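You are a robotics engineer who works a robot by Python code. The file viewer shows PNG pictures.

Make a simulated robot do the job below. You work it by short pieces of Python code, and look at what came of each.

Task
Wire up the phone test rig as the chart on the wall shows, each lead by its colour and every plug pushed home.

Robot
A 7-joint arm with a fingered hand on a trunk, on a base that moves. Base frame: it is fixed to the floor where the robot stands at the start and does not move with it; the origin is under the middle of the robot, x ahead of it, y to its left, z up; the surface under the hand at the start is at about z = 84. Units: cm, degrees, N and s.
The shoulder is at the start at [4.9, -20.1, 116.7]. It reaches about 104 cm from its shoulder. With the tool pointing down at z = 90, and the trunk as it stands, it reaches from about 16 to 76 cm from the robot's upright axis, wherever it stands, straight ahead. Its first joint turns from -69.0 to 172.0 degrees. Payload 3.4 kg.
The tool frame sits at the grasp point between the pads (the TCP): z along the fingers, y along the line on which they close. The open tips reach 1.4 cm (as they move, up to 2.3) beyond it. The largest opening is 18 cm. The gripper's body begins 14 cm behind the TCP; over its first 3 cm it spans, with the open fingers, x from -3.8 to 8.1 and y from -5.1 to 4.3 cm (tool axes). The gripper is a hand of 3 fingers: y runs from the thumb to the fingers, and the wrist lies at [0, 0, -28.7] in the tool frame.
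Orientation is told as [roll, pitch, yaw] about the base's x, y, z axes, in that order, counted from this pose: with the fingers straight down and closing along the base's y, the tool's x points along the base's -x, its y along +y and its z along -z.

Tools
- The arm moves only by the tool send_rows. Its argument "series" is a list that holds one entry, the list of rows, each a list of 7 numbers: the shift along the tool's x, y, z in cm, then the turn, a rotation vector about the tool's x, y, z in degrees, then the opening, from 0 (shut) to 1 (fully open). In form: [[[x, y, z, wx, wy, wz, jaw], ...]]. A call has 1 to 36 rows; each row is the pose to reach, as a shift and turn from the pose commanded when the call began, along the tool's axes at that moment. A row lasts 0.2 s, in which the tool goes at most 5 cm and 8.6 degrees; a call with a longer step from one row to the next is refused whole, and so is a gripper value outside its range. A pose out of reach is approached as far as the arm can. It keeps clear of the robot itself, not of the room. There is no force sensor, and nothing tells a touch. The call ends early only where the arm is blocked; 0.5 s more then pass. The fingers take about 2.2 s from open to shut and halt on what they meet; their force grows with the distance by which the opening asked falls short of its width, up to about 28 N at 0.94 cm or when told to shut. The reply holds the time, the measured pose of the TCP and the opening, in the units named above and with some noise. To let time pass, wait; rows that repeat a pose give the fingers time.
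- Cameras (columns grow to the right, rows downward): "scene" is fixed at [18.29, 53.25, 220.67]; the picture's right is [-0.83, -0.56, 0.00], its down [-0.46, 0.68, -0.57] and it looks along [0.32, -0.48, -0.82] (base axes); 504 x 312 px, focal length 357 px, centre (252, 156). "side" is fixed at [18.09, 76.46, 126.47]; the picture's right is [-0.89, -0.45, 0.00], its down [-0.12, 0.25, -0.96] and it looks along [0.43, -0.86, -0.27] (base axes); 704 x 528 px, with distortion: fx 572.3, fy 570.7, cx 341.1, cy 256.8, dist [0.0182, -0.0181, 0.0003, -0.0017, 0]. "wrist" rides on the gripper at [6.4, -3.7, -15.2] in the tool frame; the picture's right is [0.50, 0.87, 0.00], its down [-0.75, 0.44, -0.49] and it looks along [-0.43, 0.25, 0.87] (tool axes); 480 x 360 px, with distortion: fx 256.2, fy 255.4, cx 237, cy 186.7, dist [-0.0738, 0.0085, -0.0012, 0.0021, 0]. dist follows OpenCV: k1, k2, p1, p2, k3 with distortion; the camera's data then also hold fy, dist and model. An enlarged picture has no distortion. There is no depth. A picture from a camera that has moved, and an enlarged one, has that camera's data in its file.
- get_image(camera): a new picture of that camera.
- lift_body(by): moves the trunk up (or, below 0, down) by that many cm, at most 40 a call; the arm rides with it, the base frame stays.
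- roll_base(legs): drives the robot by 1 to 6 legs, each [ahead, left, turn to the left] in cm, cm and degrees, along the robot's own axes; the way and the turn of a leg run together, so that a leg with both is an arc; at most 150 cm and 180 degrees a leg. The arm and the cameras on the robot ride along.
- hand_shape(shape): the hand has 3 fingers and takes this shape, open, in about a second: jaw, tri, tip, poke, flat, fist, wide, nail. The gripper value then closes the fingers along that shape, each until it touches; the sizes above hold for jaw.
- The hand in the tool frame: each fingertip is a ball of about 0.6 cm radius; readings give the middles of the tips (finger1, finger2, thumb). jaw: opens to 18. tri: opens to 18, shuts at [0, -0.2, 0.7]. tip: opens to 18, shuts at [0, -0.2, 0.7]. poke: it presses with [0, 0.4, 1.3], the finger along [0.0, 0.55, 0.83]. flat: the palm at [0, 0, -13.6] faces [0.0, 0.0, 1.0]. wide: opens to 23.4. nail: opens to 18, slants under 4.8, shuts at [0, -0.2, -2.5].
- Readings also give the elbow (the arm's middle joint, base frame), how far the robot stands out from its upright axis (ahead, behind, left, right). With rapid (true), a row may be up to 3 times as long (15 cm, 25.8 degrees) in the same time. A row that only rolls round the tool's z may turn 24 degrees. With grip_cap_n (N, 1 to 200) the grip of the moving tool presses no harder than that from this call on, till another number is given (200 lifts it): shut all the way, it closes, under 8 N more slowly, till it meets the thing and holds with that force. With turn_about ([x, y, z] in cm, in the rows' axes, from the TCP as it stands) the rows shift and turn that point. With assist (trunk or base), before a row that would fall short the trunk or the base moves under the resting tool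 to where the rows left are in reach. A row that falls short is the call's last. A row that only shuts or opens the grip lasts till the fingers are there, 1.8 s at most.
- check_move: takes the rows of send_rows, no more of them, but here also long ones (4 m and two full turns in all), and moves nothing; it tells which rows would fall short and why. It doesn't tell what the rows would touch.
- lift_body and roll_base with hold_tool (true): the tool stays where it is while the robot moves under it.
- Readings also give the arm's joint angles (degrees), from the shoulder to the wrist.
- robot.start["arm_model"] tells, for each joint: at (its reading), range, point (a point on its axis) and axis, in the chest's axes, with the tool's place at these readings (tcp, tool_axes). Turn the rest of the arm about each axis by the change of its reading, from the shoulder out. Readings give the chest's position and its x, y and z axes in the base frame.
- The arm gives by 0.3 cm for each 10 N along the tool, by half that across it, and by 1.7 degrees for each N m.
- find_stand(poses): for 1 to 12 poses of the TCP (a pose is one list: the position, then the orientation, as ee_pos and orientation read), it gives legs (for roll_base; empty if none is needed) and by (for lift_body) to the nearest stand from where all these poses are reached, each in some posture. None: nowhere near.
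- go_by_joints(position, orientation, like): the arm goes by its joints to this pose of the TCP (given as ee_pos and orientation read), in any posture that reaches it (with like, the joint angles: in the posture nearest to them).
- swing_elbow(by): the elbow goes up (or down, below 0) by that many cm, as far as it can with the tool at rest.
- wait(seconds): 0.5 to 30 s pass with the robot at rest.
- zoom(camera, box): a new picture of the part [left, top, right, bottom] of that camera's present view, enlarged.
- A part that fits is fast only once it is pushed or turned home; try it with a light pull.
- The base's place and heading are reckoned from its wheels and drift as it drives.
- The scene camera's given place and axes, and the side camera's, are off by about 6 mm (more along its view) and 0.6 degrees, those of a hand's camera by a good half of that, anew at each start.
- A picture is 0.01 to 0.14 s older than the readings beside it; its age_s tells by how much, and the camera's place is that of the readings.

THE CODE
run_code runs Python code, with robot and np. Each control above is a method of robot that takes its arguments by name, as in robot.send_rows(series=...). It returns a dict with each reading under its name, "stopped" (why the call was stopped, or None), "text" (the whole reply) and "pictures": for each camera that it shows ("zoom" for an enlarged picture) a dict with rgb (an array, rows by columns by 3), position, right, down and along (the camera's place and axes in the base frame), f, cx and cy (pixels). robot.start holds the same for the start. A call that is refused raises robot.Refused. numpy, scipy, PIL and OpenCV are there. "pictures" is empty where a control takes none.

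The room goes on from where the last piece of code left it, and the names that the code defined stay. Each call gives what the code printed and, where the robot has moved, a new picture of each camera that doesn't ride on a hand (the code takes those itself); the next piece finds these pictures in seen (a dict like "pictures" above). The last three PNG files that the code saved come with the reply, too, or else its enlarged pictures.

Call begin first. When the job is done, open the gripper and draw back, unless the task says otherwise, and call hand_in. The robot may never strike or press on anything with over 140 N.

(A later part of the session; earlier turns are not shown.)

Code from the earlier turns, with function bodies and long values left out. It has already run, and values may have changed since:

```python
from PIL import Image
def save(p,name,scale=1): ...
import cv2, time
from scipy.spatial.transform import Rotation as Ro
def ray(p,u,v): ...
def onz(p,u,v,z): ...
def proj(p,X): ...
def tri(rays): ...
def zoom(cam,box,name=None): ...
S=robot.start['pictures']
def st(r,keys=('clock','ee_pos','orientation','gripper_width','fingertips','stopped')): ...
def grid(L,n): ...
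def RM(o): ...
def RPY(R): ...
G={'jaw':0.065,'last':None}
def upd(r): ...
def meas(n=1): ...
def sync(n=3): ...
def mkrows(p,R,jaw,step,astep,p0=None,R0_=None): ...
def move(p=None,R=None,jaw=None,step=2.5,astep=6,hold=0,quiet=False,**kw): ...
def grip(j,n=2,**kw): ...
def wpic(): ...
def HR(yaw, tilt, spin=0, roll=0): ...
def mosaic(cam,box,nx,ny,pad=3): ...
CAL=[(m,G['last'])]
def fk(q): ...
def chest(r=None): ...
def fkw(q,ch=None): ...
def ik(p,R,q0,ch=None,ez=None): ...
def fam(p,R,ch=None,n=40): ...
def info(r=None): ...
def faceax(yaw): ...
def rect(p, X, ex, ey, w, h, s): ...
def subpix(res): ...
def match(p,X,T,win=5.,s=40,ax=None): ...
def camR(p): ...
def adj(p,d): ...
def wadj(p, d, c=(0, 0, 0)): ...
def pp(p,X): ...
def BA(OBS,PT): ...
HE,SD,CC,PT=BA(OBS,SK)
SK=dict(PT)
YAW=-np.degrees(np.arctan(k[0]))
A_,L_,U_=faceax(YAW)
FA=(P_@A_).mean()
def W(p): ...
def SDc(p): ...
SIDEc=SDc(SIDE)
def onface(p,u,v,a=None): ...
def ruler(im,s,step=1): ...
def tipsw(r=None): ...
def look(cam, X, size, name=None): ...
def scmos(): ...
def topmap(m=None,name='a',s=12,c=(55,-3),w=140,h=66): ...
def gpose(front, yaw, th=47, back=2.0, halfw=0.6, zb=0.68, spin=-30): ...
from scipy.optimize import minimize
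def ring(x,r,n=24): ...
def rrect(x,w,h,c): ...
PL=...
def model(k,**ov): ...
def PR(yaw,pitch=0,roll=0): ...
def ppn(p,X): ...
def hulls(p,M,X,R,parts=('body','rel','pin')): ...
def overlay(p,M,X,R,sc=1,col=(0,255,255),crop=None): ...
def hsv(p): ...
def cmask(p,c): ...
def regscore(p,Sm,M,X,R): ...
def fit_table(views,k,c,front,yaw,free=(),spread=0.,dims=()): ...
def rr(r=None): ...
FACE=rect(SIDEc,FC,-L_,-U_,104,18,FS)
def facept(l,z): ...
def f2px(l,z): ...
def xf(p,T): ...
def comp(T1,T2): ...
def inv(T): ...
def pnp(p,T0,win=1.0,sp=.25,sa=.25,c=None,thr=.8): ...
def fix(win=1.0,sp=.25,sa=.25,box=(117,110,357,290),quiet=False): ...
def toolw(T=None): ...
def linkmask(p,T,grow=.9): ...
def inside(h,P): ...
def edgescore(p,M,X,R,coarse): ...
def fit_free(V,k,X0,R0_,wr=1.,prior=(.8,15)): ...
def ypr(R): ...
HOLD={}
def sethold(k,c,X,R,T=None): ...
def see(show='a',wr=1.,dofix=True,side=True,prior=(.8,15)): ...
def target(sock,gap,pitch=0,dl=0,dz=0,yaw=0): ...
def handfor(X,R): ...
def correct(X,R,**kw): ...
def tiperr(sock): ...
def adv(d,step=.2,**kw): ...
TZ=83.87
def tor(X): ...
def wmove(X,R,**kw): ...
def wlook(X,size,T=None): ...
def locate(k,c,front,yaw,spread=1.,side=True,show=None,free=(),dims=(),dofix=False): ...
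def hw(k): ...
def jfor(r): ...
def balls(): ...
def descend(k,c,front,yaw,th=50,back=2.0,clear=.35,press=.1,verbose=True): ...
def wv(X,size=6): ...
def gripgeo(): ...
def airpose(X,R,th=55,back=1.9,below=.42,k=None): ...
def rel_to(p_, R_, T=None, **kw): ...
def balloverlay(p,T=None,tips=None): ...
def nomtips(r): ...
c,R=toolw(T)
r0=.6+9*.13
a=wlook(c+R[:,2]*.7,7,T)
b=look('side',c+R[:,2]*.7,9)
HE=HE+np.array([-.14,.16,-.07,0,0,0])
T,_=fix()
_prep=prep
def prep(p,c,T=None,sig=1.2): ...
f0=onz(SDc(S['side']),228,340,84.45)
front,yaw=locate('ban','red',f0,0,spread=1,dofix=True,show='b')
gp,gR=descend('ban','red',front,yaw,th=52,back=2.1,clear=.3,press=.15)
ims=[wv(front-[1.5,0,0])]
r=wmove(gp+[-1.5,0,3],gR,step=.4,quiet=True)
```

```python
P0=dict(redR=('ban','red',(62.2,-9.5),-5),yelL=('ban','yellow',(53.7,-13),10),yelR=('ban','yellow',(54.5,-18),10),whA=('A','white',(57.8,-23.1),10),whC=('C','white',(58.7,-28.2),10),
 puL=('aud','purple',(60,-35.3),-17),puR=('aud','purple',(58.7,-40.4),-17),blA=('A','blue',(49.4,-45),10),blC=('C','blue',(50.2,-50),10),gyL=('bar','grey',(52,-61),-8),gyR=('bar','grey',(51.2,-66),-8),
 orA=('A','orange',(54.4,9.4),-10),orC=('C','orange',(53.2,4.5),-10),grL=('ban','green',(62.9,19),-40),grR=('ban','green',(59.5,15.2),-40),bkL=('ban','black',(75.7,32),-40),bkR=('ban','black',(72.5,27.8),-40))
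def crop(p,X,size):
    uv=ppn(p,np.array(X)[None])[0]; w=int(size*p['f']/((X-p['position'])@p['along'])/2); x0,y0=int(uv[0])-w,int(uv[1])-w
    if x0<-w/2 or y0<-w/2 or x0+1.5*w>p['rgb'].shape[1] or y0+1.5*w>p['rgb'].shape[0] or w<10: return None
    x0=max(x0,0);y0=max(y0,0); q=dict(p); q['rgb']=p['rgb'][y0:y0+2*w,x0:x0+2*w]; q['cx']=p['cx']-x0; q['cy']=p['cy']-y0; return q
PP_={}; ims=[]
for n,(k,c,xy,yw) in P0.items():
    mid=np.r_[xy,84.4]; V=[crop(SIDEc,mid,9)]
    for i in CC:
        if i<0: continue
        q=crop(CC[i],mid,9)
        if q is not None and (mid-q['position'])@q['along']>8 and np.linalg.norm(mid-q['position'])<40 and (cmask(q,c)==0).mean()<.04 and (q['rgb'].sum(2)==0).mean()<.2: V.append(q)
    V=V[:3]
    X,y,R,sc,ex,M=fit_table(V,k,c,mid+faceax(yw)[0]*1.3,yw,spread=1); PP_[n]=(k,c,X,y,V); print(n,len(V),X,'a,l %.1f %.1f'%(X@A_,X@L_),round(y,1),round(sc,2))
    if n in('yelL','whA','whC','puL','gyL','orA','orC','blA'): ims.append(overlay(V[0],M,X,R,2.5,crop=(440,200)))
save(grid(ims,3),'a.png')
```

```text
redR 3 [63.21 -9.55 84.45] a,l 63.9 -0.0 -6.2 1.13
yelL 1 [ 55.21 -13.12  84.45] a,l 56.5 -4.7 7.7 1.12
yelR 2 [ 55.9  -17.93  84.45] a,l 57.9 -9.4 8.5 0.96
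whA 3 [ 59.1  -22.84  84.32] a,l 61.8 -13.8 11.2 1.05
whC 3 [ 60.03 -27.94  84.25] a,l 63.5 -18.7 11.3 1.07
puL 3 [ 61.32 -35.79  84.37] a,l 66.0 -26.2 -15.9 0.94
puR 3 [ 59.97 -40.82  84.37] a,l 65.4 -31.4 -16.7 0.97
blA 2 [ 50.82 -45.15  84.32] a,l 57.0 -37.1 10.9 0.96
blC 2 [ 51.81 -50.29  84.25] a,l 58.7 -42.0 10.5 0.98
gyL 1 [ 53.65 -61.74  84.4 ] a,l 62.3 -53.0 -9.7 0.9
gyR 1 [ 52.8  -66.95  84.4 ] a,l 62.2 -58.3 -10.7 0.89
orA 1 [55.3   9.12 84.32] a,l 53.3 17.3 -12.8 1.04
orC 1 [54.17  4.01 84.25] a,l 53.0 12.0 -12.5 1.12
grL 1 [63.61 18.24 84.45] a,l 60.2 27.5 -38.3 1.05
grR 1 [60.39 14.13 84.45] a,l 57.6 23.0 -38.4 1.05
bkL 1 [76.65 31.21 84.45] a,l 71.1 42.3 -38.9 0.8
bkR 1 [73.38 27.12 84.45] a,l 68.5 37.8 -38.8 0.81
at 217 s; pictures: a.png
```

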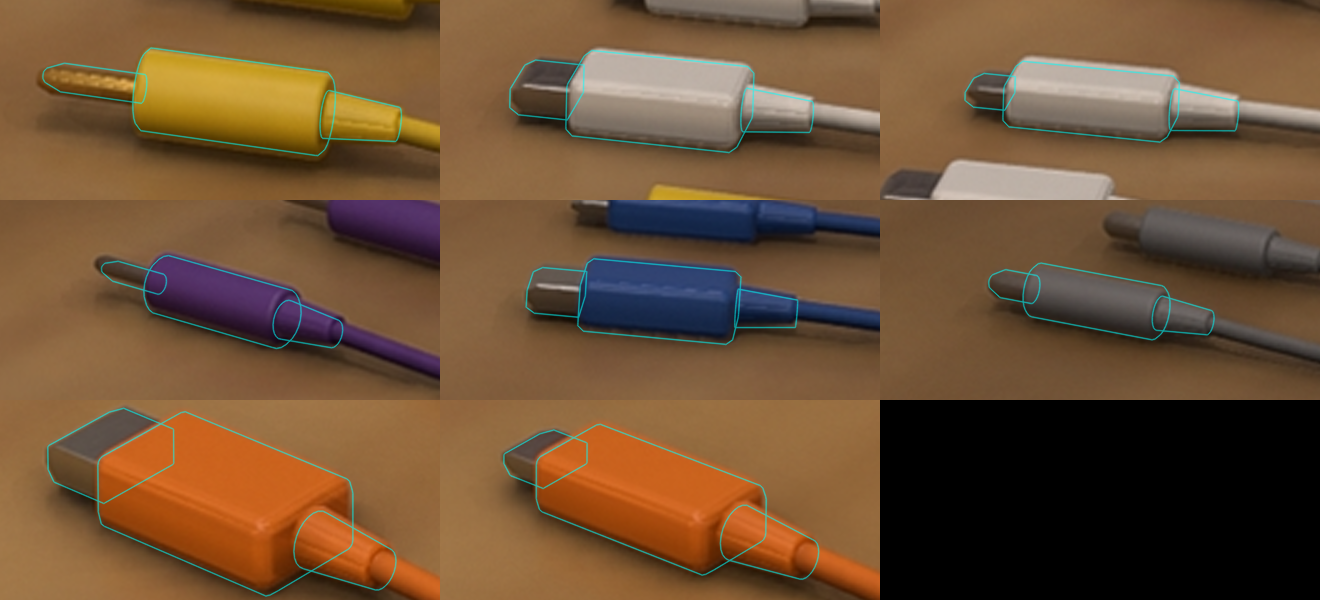

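```python
def fitdims(n,dims):
    k,c,X0,y0,V=PP_[n]; V=[prep(dict(v,cam='x'),c,None,1.0) for v in V]; M0=model(k)
    V=[dict(p,norm=cv2.contourArea(hulls(p,M0,X0,PR(y0))[0])) for p in V]
    def un(x): return model(k,**{d:PL[k][d]+v for d,v in zip(dims,x[4:])}),X0+x[:3],PR(y0+20*x[3])
    f=lambda x:-sum(.3*regscore(p,p['Sm'],*un(x))+edgescore(p,*un(x),False) for p in V)+.3*(x**2).sum()
    x=np.zeros(4+len(dims))
    for s in(.08,.04): x=minimize(f,x,method='Nelder-Mead',options=dict(initial_simplex=np.vstack([x,x+s*np.eye(len(x))]),xatol=.003,fatol=1e-4,maxfev=900)).x
    print(n,x[:4],{d:round(float(PL[k][d]+v),2) for d,v in zip(dims,x[4:])})
for n in('redR','yelR','yelL','puL','puR','gyL','gyR'): fitdims(n,['d','L','pin','pd'])
for n in('whA','blA','orA','whC','blC','orC'): fitdims(n,['w','h','L','pin','pw','ph'])
```

```text
redR [ 0.   -0.02  0.06 -0.  ] {'d': 1.16, 'L': 2.65, 'pin': 1.51, 'pd': 0.4}
yelR [-0.01 -0.06  0.08 -0.01] {'d': 1.19, 'L': 2.56, 'pin': 1.53, 'pd': 0.4}
yelL [-0.    0.   -0.03  0.07] {'d': 1.17, 'L': 2.5, 'pin': 1.54, 'pd': 0.42}
puL [0.   0.02 0.07 0.01] {'d': 0.95, 'L': 2.69, 'pin': 1.38, 'pd': 0.34}
puR [-0.01  0.03  0.08  0.02] {'d': 0.96, 'L': 2.74, 'pin': 1.39, 'pd': 0.35}
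gyL [ 0.   -0.03  0.    0.06] {'d': 0.91, 'L': 2.64, 'pin': 0.93, 'pd': 0.58}
gyR [-0.01  0.02 -0.    0.09] {'d': 0.89, 'L': 2.62, 'pin': 0.94, 'pd': 0.59}
whA [-0.04 -0.01  0.06 -0.01] {'w': 1.56, 'h': 0.86, 'L': 2.54, 'pin': 0.89, 'pw': 1.19, 'ph': 0.45}
blA [-0.02  0.05  0.09  0.  ] {'w': 1.55, 'h': 0.87, 'L': 2.54, 'pin': 0.91, 'pw': 1.22, 'ph': 0.46}
orA [ 0.01 -0.    0.02 -0.01] {'w': 1.47, 'h': 0.91, 'L': 2.62, 'pin': 0.88, 'pw': 1.26, 'ph': 0.42}
whC [-0.08  0.01  0.1  -0.  ] {'w': 1.29, 'h': 0.74, 'L': 2.55, 'pin': 0.68, 'pw': 0.82, 'ph': 0.27}
blC [-0.03  0.05  0.11 -0.03] {'w': 1.25, 'h': 0.76, 'L': 2.53, 'pin': 0.69, 'pw': 0.76, 'ph': 0.26}
orC [ 0.01  0.    0.03 -0.02] {'w': 1.24, 'h': 0.75, 'L': 2.58, 'pin': 0.65, 'pw': 0.86, 'ph': 0.25}
at 217 s; pictures: none, as the robot has not moved
```

```python
PL['ban'].update(d=1.17,pin=1.5); PL['aud'].update(d=.95,pin=1.39); PL['bar'].update(d=.9,pin=.94,pd=.57); PL['A'].update(w=1.55,h=.87); PL['C'].update(w=1.26,h=.75,pin=.66,ph=.26)
def views(wrist=True,side=True):
    T=fix(quiet=True)[0]; p,Rt=toolw(T); X=p+Rt@HOLD['X']; R=Rt@HOLD['R']; G['Tn']=T; G['plug']=(X,R)
    V=([wlook(X-R[:,0]*1.5,5.5,T)] if wrist else [])+([look('side',X-R[:,0]*.7,9)] if side else [])
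    return [xf(prep(v,HOLD['c'],T),inv((Rt,p))) for v in V]
def fit_free(V,k,X0,R0_,wr=1.,prior=(.8,15,15),piv=2.):
    M=model(k); n=5 if 'd' in PL[k] else 6
    V=[dict(p,norm=cv2.contourArea(hulls(p,M,X0,R0_)[0])) for p in V]
    def un(x):
        R=R0_@Ro.from_rotvec([x[5]*50 if n==6 else 0,x[3]*25,x[4]*25],degrees=True).as_matrix(); return X0-R0_[:,0]*piv+R0_@x[:3]+R[:,0]*piv,R
    sg=np.array([prior[0]]*3+[prior[1]/25,prior[2]/25,prior[2]/50])[:n]
    def f(x,coarse):
        X,R=un(x); return -sum(wr*regscore(p,p['Sm'],M,X,R)+edgescore(p,M,X,R,coarse) for p in V)+.05*((x/sg)**2).sum()
    x=np.zeros(n); sc=min(1,prior[0]/.4)
    for s,co in((.25*sc,True),(.1*sc,True),(.04,False)):
        x=minimize(f,x,args=(co,),method='Nelder-Mead',options=dict(initial_simplex=np.vstack([x,x+s*np.eye(n)]),xatol=.004,fatol=2e-4,maxfev=500)).x
    X,R=un(x); return X,R,[round(float(edgescore(p,M,X,R,False)),2) for p in V],x
def fithold(V,show='a',wr=.5,prior=(.6,12,12)):
    k=HOLD['k']; X,R,sc,x=fit_free(V,k,HOLD['X'],HOLD['R'],wr,prior); HOLD.update(X=X,R=R); G['V']=V
    p,Rt=toolw(G['Tn']); G['plug']=(p+Rt@X,Rt@R)
    print('  moved in hand',x[:3],'pitch/yaw',x[3:5]*[-25,25],'now ypr',ypr(Rt@R)-[YAW,0,0],sc)
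    if show: save(np.hstack([overlay(v,model(k),X,R,1,crop=((280 if v['cam']=='wrist' else 400),260)) for v in V]),show+'.png')
def see(show='a',wr=.3,prior=(.15,6,2),side=True): fithold(views(side=side),show,wr,prior)
def survey(show='a',dy=28,prior=(.6,12,12)):
    V=views(); X,R=G['plug']; p0,R0_=G['p'].copy(),G['R'].copy(); D=Ro.from_euler('z',dy,degrees=True).as_matrix(); c=tor(X)
    move(D@(p0-c)+c,D@R0_,quiet=True,astep=4); V+=views(wrist=False); 
    fithold(V,show,prior=prior); gripgeo()
p_,R_=handfor(*target('jPLUS',2.,dz=.5)); move(p_,R_,step=.6,astep=3)
survey()
```

```text
at [73.58  2.78 88.93] [ 31.5 -42.1 -53.8] err [ 0.14 -0.04  0.08] [-0.08 -0.54  0.32] w 1.17
  moved in hand [0.19 0.02 0.  ] pitch/yaw [-1.2  -4.44] now ypr [23.51 -1.12  0.24] [0.22, 0.29, 0.64]
  pinch 2.17 behind, 0.16 above axis; top tip 1.54 behind, 1.20 above; lean 51.4
at 220 s; pictures: scene, side, a.png
```

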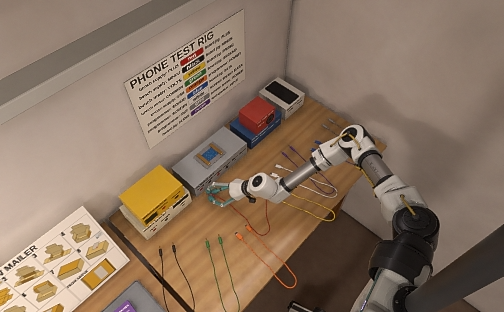

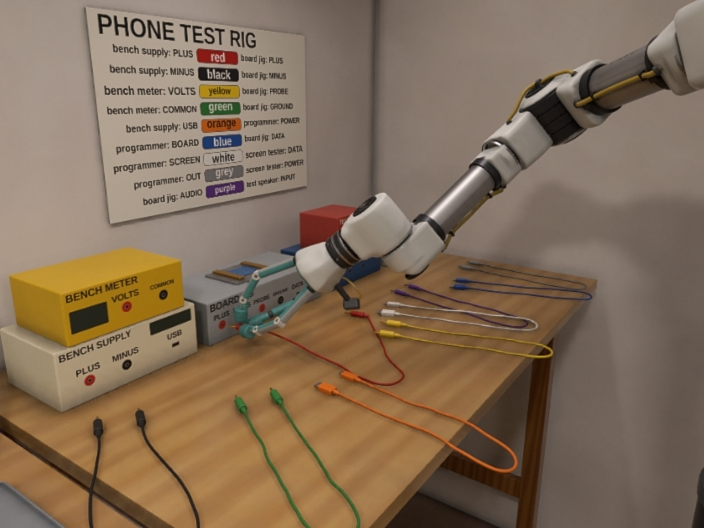

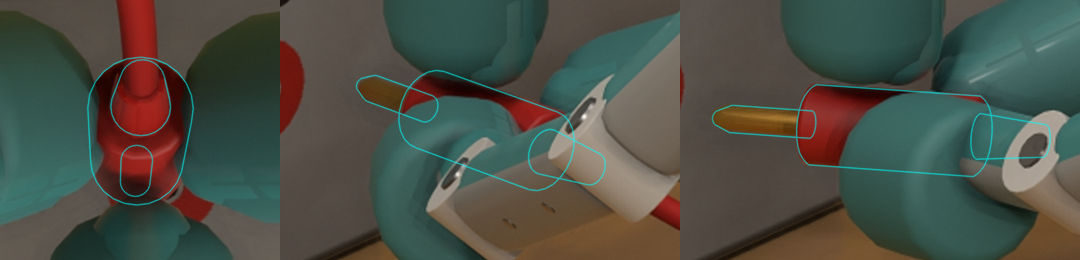

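```python
correct(*target('jPLUS',1.2),astep=4); correct(*target('jPLUS',.45)); see(None); e=tiperr('jPLUS')
correct(*target('jPLUS',.25)); see('a'); e=tiperr('jPLUS')
if abs(e[1])<.08 and abs(e[2])<.08:
    r=adv(.75,step=.15); print(np.array(r['ee_pos'])-G['p']); see('b',prior=(.3,6,3)); tiperr('jPLUS'); gripgeo()
```

```text
moved in hand [-0.04 -0.02 -0.1 ] pitch/yaw [-0.34 -0.18] now ypr [ 0.02 -0.21  0.35] [0.24, 0.38]
  tip depth,left,up [-0.3  -0.06 -0.03] r [1.1  0.65 1.18]
  moved in hand [ 0.    0.   -0.01] pitch/yaw [0.1  0.05] now ypr [-0.07 -0.21  0.23] [0.23, 0.37]
  tip depth,left,up [-0.25 -0.07 -0.04] r [1.1  0.65 1.18]
[0.   0.01 0.  ]
  moved in hand [-0.07 -0.08  0.05] pitch/yaw [0.66 0.6 ] now ypr [0.46 0.41 0.19] [0.24, 0.31]
  tip depth,left,up [0.39 0.07 0.02] r [0.92 0.65 1.18]
  pinch 2.06 behind, 0.25 above axis; top tip 1.41 behind, 1.25 above; lean 51.0
at 225 s; pictures: scene, side, a.png, b.png
```

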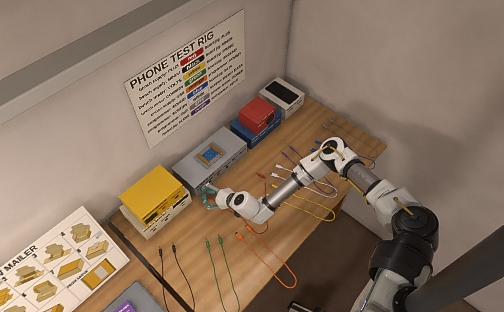

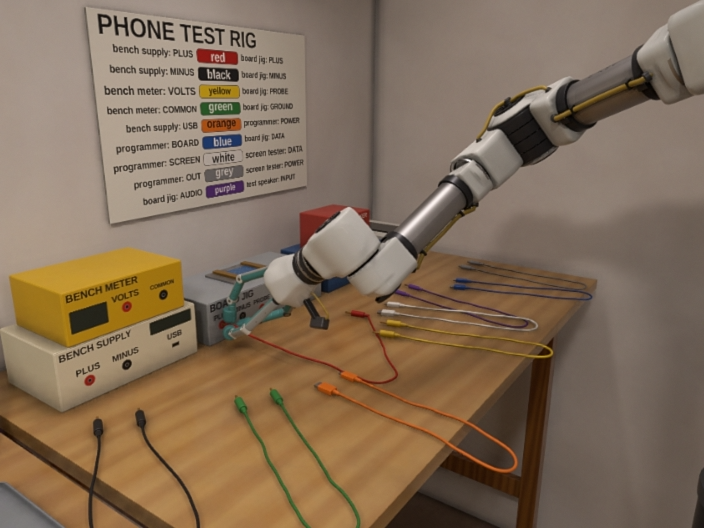

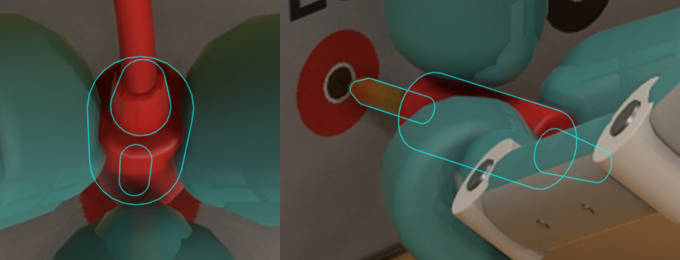

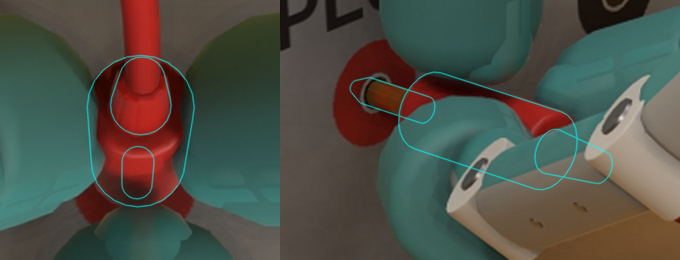

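```python
r=adv(.65,step=.2); print(np.array(r['ee_pos'])-G['p']); see('a',prior=(.3,6,3)); tiperr('jPLUS'); gripgeo()
r=adv(.7,step=.2); print(np.array(r['ee_pos'])-G['p']); see('b',prior=(.3,6,3)); tiperr('jPLUS'); gripgeo()
```

```text
[ 0.09 -0.07 -0.04]
  moved in hand [-0.03 -0.02 -0.  ] pitch/yaw [0.56 0.68] now ypr [1.16 1.08 0.29] [0.09, 0.03]
  tip depth,left,up [ 1.15 -0.1   0.05] r [0.89 0.75 0.9 ]
  pinch 1.98 behind, 0.46 above axis; top tip 1.30 behind, 1.32 above; lean 50.4
[-0.   -0.09 -0.03]
  moved in hand [-0.04 -0.1  -0.03] pitch/yaw [ 6.16 -0.55] now ypr [0.64 7.19 0.21] [0.23, 0.08]
  tip depth,left,up [ 1.65 -0.26  0.37] r [0.9  0.99 1.  ]
  pinch 1.92 behind, 0.40 above axis; top tip 0.95 behind, 1.43 above; lean 44.3
at 227 s; pictures: scene, side, a.png, b.png
```

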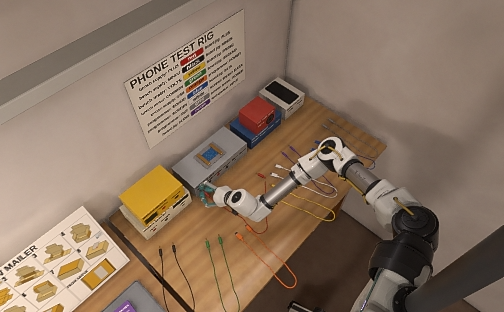

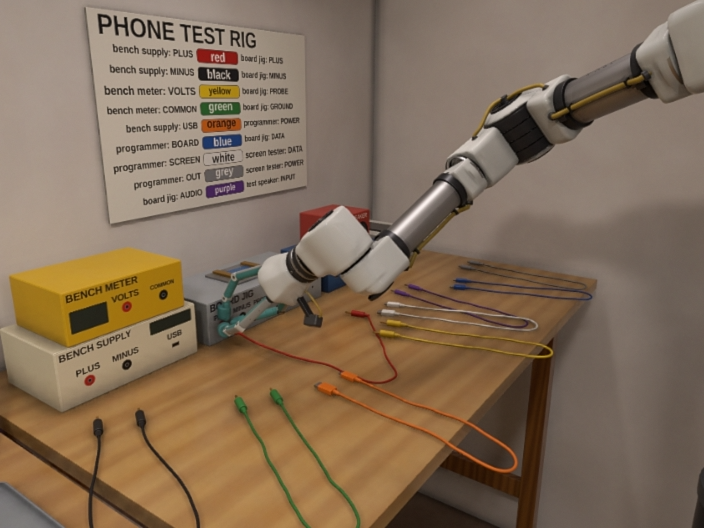

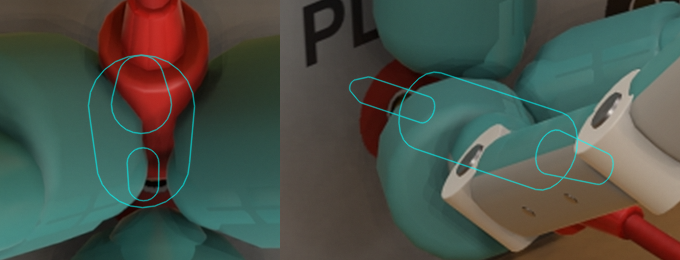

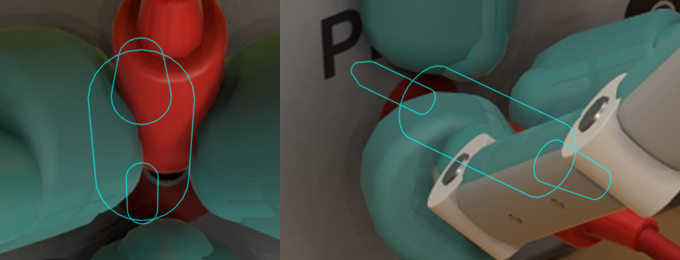

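```python
grip(0.15,grip_cap_n=200)
move(G['p']-A_*3+[0,0,2],step=.8)
def insock(sock,k,c,depth=None,pitch=5,show='a',wrist=True,wr=.3):
    # fit a plug that sits in its socket: depth, pitch, yaw (and roll) about the mouth
    T=fix(quiet=True)[0]; G['Tn']=T; S0=SK[sock]; pin=PL[k]['pin']; M=model(k)
    V=([wlook(S0-A_*2,6.5,T)] if wrist else [])+[look('side',S0-A_*1.8,8.5)]; V=[prep(v,c,T) for v in V]
    def un(x):
        R=PR(YAW+x[1]*25,x[2]*25); return S0+R[:,0]*(x[0]-pin)+L_*x[3]+U_*x[4],R
    V=[dict(p,norm=cv2.contourArea(hulls(p,M,*un(np.array([pin,0,0,0,0])))[0])) for p in V]
    M2=dict(M)
    def f(x,co):
        X,R=un(x); M2['pin']=np.minimum(M['pin'],[max(pin-x[0],.01),9,9])
        return -sum(wr*regscore(p,p['Sm'],M2,X,R)+edgescore(p,M2,X,R,co) for p in V)+.05*((x[3:]/.05)**2).sum()+.02*(x[1:3]**2).sum()
    x=min((np.array([d,y,p,0,0]) for d in np.arange(.2,pin+.15,.15) for y in(-.2,0,.2) for p in(0,.2,.4,.6)),key=lambda x:f(x,True))
    for s,co in((.1,True),(.04,False)): x=minimize(f,x,args=(co,),method='Nelder-Mead',options=dict(initial_simplex=np.vstack([x,x+s*np.eye(5)]),xatol=.003,fatol=1e-4)).x
    f(x,False); X,R=un(x); sethold(k,c,X,R,T); G['plug']=(X,R)
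    print(sock,'gap %.2f (depth %.2f) yaw %.1f pitch %.1f off'%(pin-x[0],x[0],x[1]*25,x[2]*25),x[3:],[round(float(edgescore(p,M2,X,R,False)),2) for p in V])
    if show: save(np.hstack([overlay(v,M2,X,R,1,crop=((300 if v['cam']=='wrist' else 520),300)) for v in V]),show+'.png')
    return pin-x[0]
insock('jPLUS','ban','red')
```

```text
at [74.15  2.65 90.59] [ 32.3 -42.6 -50.1] err [ 0.04 -0.08  0.17] [ 0.27 -0.04  0.09] w 2.84
jPLUS gap 1.08 (depth 0.42) yaw 0.6 pitch 6.0 off [ 0.02 -0.01] [0.71, 0.42]
at 230 s; pictures: scene, side, a.png
```

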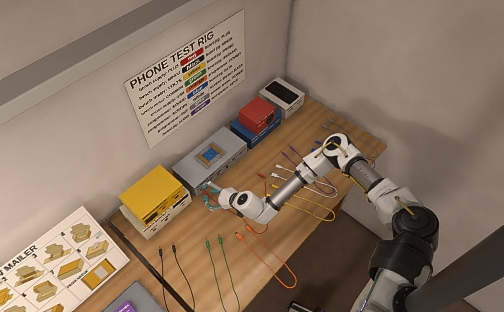

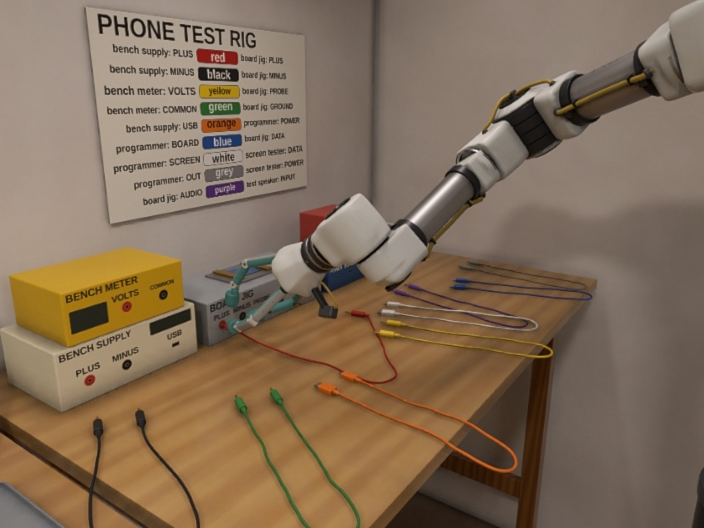

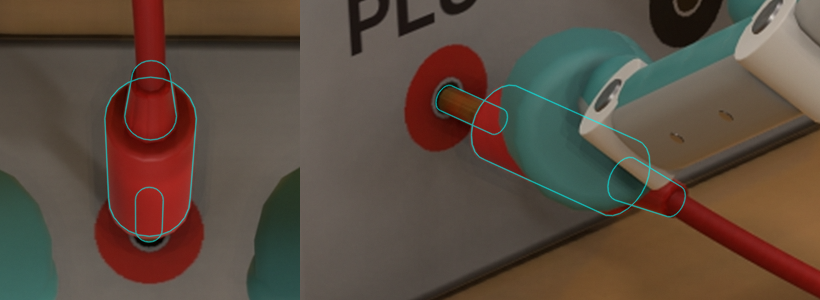

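```python
def cuppose(X,R,th=52,back=3.25,below=.1,rs=1.05):
    y,p,_=ypr(R); Rp=PR(y,p); Rh=Rp@HR(0,th,-30)
    C=X+Rp@np.array([-back+rs/2*np.cos(np.radians(th)),0,-below+rs/2*np.sin(np.radians(th))])
    return C-.7*Rh[:,2],Rh
def pinchpt(T=None,rs=1.05):
    c,R=toolw(T or G['Tn']); t=nomtips(rs); return c+R@(t[0]+t[2])/2
def goto(p_,R_,tol=.07,n=3):
    for i in range(n):
        rel_to(p_,R_); G['Tn']=fix(quiet=True)[0]; e=toolw(G['Tn'])[0]-p_
        if np.abs(e).max()<tol: break
    return e
X,R=G['plug']; p_,R_=cuppose(X,R,th=52)
goto(p_+[0,0,.8],R_,n=1); print(goto(p_,R_))
a=wv(X-R[:,0]*2.5)
r=grip(jfor(1.05),3,grip_cap_n=8); print(r['gripper_width'],rr()); b=wv(X-R[:,0]*2.5)
c=look('side',X-R[:,0],8)['rgb']; save(np.hstack([a,b,cv2.resize(c,(402,300))]),'a.png')
```

```text
[-0.09 -0.06 -0.01]
0.57 [0.87 0.69 0.73]
at 236 s; pictures: scene, side, a.png
```

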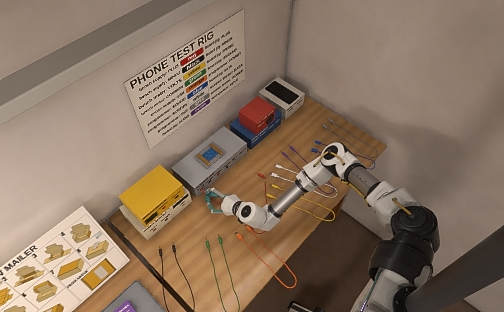

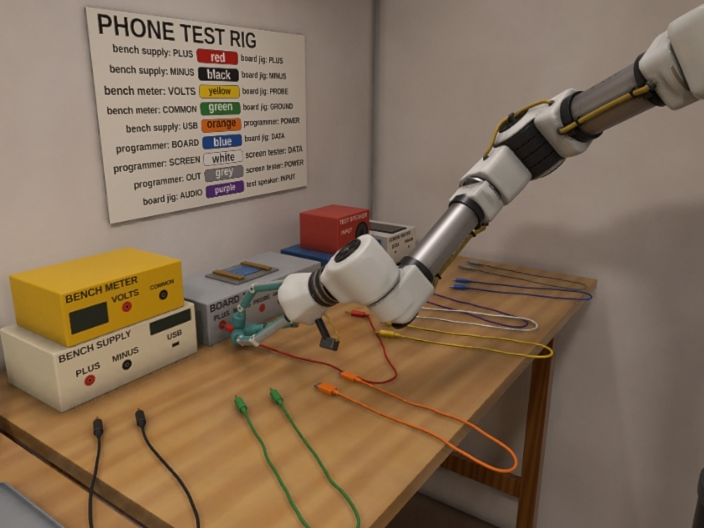

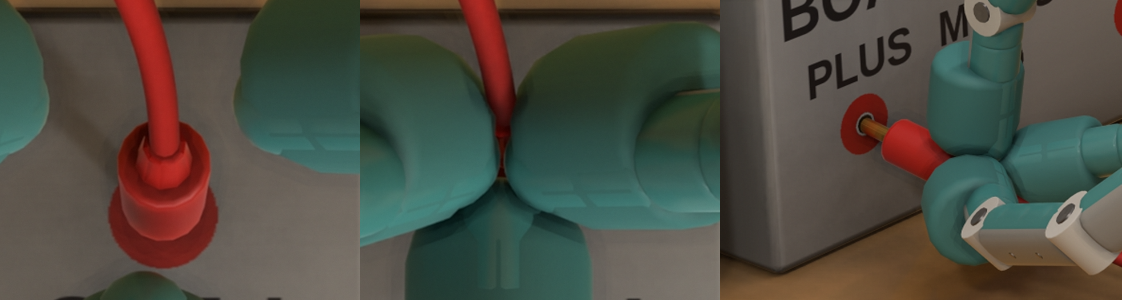

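```python
g=insock('jPLUS','ban','red',wrist=False,show=None); X,R=G['plug']; pit=ypr(R)[1]
move(G['p']+[0,0,3.7*np.sin(np.radians(pit))]+A_*.1,step=.15,quiet=True)
ims=[]
for i in range(4):
    g=insock('jPLUS','ban','red',wrist=False,show='t'); ims.append(np.array(Image.open('t.png')))
    r=G['last']; print('   err',(np.array(r['ee_pos'])-G['p']),rr(),'pinch',(pinchpt(rs=.8)-SK['jPLUS'])@np.array([A_,L_,U_]).T)
    if i<3: adv(.45,step=.15)
import os; os.remove('t.png'); save(grid(ims,2),'a.png')
```

```text
jPLUS gap 1.32 (depth 0.18) yaw -3.3 pitch 4.8 off [ 0.01 -0.01] [0.52]
jPLUS gap 1.28 (depth 0.22) yaw -0.8 pitch 4.9 off [ 0.01 -0.01] [0.59]
   err [ 0.01 -0.18  0.01] [0.95 0.96 1.05] pinch [-4.38 -0.34 -0.17]
jPLUS gap 1.29 (depth 0.21) yaw -0.0 pitch 4.1 off [ 0.01 -0.01] [0.65]
   err [-0.05 -0.03  0.07] [1.14 1.05 1.13] pinch [-3.91 -0.32 -0.01]
jPLUS gap 1.10 (depth 0.40) yaw 6.5 pitch 10.2 off [-0.   -0.03] [0.55]
   err [0.04 0.   0.18] [1.12 1.05 1.2 ] pinch [-3.38 -0.2  -0.04]
jPLUS gap 1.29 (depth 0.21) yaw 0.5 pitch 9.8 off [ 0.01 -0.01] [0.58]
   err [ 0.02 -0.05 -0.09] [1.15 1.05 1.14] pinch [-2.99 -0.31 -0.2 ]
at 242 s; pictures: scene, side, a.png
```

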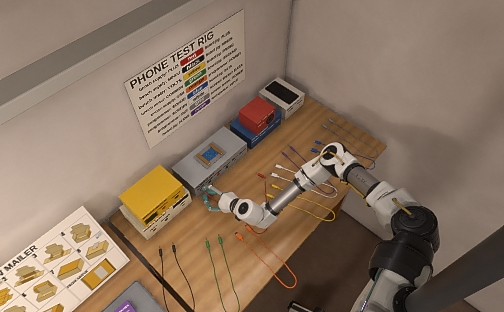

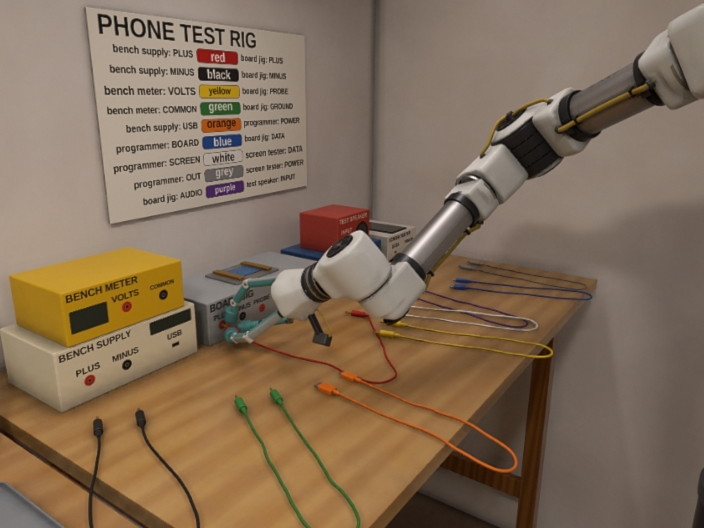

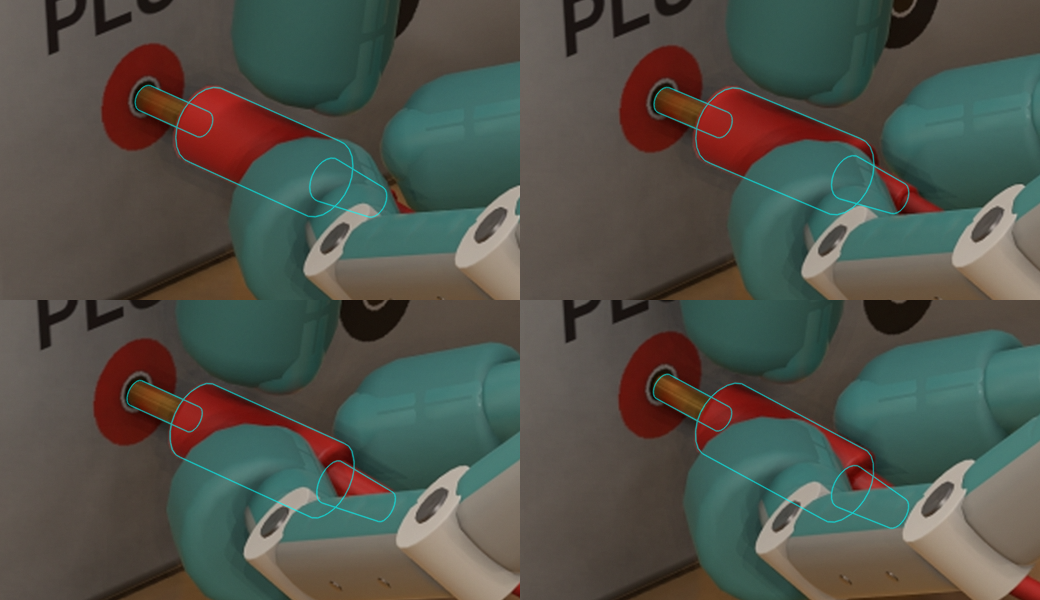

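```python
grip(0.13,grip_cap_n=200)
g=insock('jPLUS','ban','red',show='b'); X,R=G['plug']; T=G['Tn']; c,Rt=toolw(T)
a=wlook(c+Rt[:,2]*.7,7,T); b=look('side',c+Rt[:,2]*.7,9); print(G['last']['fingertips'],(pinchpt(rs=1.77)-X)@R)
save(grid([balloverlay(a,T,nomtips(1.77)),cv2.resize(balloverlay(b,T,nomtips(1.77)),(480,358))],2),'a.png')
```

```text
jPLUS gap 1.17 (depth 0.33) yaw 4.3 pitch 7.9 off [ 0.01 -0.  ] [0.64, 0.61]
[[1.63, 0.9, 0.84], [-1.58, 0.92, 0.68], [-0.02, -1.75, 0.7]] [-2.13  0.    0.1 ]
at 243 s; pictures: scene, side, b.png, a.png
```

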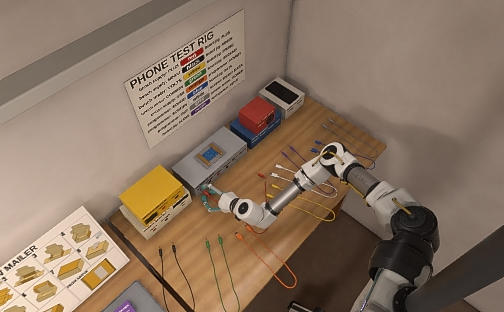

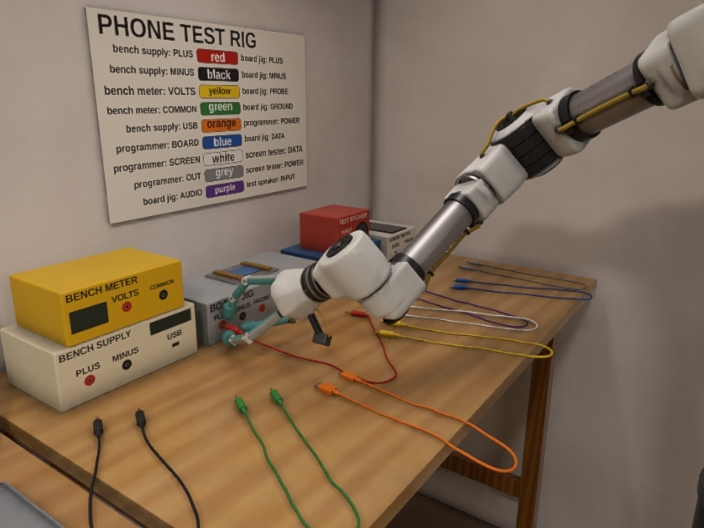

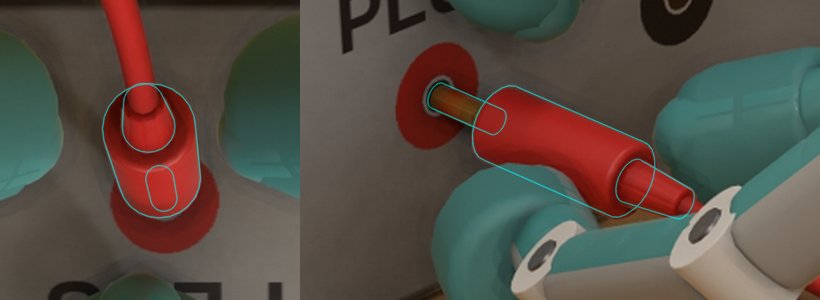

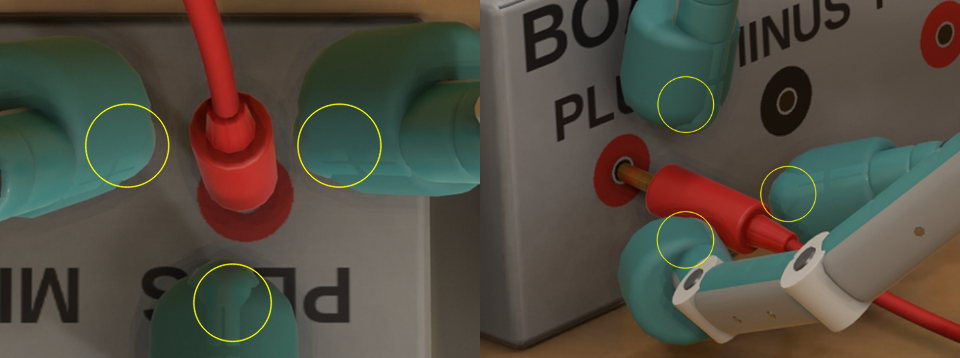

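```python
L=[]
for m,r in CAL:
    c=W(m); Rc=camR(c); L.append((Rc.T@RM(r['orientation']),Rc.T@(np.array(r['ee_pos'])-c['position'])))
print(np.array([l[1] for l in L]))
CT=(Ro.from_matrix([l[0] for l in L]).mean().as_matrix(),np.mean([l[1] for l in L],0)); print(CT[1],[np.round(Ro.from_matrix(CT[0].T@l[0]).magnitude()*57.3,2) for l in L])
def W(p):
    q=adj(p,HE); G['cam']=(camR(q),np.array(q['position'])); return q
def toolw(T=None):
    R,t=comp(T or G['T'],comp(G['cam'],CT)); return t,R
T=G['Tn']=fix()[0]; c,Rt=toolw(T)
a=wlook(c+Rt[:,2]*.7,5,T); b=look('side',c+Rt[:,2]*.7,7)
save(grid([cv2.resize(balloverlay(a,T,nomtips(1.77)),None,fx=1.45,fy=1.45),balloverlay(b,T,nomtips(1.77))],2),'a.png'); print(a['f']/17.5*1.45,b['f']/88)
```

```text
[[ 0.15 -0.72 17.61]
 [ 0.02 -0.54 17.6 ]
 [ 0.13 -0.56 17.66]
 [ 0.02 -0.63 17.66]
 [ 0.12 -0.75 17.8 ]
 [ 0.04 -0.65 17.65]
 [ 0.13 -0.61 17.83]
 [ 0.26 -0.64 17.86]]
[ 0.11 -0.64 17.71] [np.float64(0.15), np.float64(0.12), np.float64(0.12), np.float64(0.08), np.float64(0.2), np.float64(0.13), np.float64(0.07), np.float64(0.07)]
fix n 8 res 0.001 shift [ 0.01  0.18 -0.09] rot [-0.05 -0.    0.02]
144.0637142857143 77.38295454545454
at 243 s; pictures: a.png
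```

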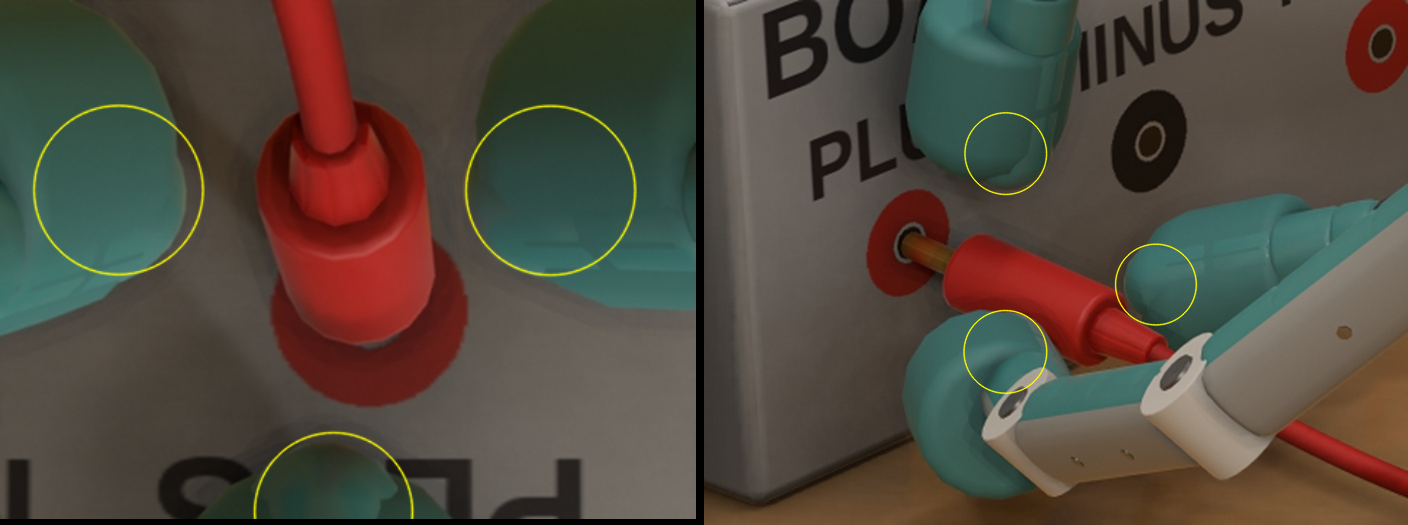

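```python
CT=(CT[0],CT[1]+[-.03,.04,0])
def chuckpose(X,R,k,th=55,back=2.15,below=.28):
    y,p,_=ypr(R); Rp=PR(y,p); Rh=Rp@HR(0,th,-30)
    rs=np.sqrt((hw(k)+.55)**2-(below**2 if 'd' in PL[k] else 0))/.866
    C=X+Rp@np.array([-back+rs/2*np.cos(np.radians(th)),0,-below+rs/2*np.sin(np.radians(th))])
    return C-.7*Rh[:,2],Rh
def goto(p_,R_,tol=.06,n=4):
    for i in range(n):
        rel_to(p_,R_); G['Tn']=fix(quiet=True)[0]; e=toolw(G['Tn'])[0]-p_
        if np.abs(e).max()<tol: break
    return e,i+1
X,R=G['plug']; p_,R_=chuckpose(X,R,'ban'); print(goto(p_,R_))
a=wv(X-R[:,0]*2)
r=grip(0.0,3,grip_cap_n=7); print(r['gripper_width'],rr()); b=wv(X-R[:,0]*2)
g=insock('jPLUS','ban','red',show='b'); gripgeo(); save(np.hstack([a,b]),'a.png')
```

```text
(array([ 0.04,  0.01, -0.  ]), 1)
0.95 [1.11 0.91 1.26]
jPLUS gap 1.18 (depth 0.32) yaw 4.9 pitch 5.9 off [-0.02 -0.02] [0.38, 0.53]
  pinch 2.02 behind, -0.23 above axis; top tip 1.21 behind, 0.96 above; lean 57.2
at 245 s; pictures: scene, side, b.png, a.png
```

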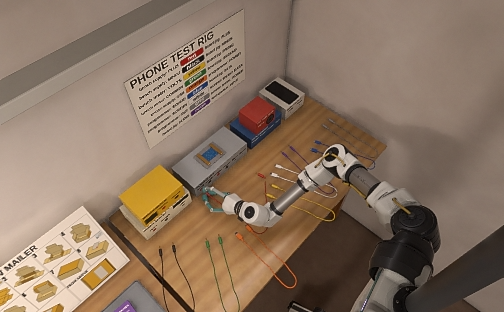

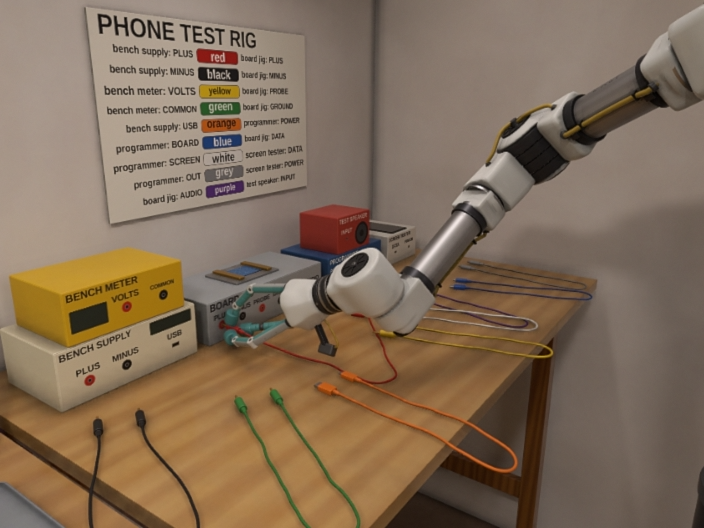

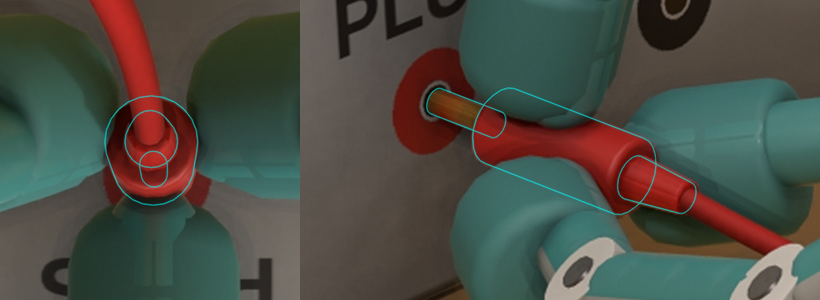

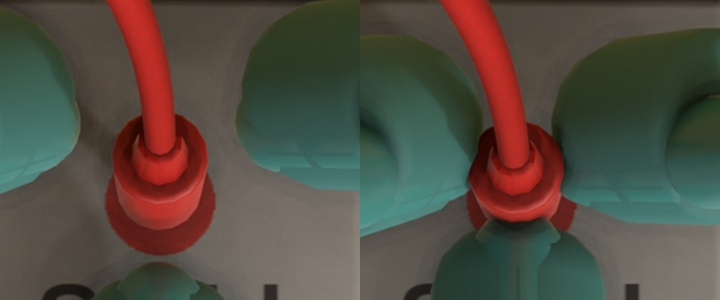

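```python
r=grip(0.0,2,grip_cap_n=20); print(r['gripper_width'],rr())
g=insock('jPLUS','ban','red',show=None); gripgeo()
correct(*target('jPLUS',g-1.5),step=.1,astep=1.5)
ims=[]
def pushlog(sock,k,c):
    g=insock(sock,k,c,wrist=False,show='t'); im=np.array(Image.open('t.png')); os.remove('t.png')
    c_,_=toolw(G['Tn']); print('   lag',((c_-G['p']-G['T'][1])@np.array([A_,L_,U_]).T),rr(),'tool a',round(c_@A_-FA,2)); return g,im
for i in range(4):
    g,im=pushlog('jPLUS','ban','red'); ims.append(im)
    if i<3: adv(.4,step=.1)
save(grid(ims,2),'a.png')
```

```text
1.05 [0.99 0.9  1.03]
jPLUS gap 1.49 (depth 0.01) yaw 4.9 pitch 8.4 off [0.01 0.  ] [0.26, 0.15]
  pinch 1.76 behind, 0.07 above axis; top tip 1.03 behind, 1.22 above; lean 54.7
jPLUS gap 1.36 (depth 0.14) yaw 5.4 pitch 0.1 off [ 0.   -0.01] [0.17]
   lag [-0.04 -0.15  0.14] [1.1  0.66 1.11] tool a -3.53
jPLUS gap 1.28 (depth 0.22) yaw 8.3 pitch 4.9 off [ 0.   -0.01] [0.13]
   lag [-0.35 -0.02  0.18] [0.97 0.58 1.11] tool a -3.43
jPLUS gap 1.36 (depth 0.14) yaw -1.3 pitch 14.3 off [-0.01  0.  ] [0.17]
   lag [-0.64  0.03  0.2 ] [0.89 0.58 1.11] tool a -3.33
jPLUS gap 0.40 (depth 1.10) yaw -1.1 pitch 0.3 off [-0. -0.] [0.12]
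   lag [ 0.   -0.11  0.13] [0.83 0.18 0.84] tool a -2.28
at 254 s; pictures: scene, side, a.png
```

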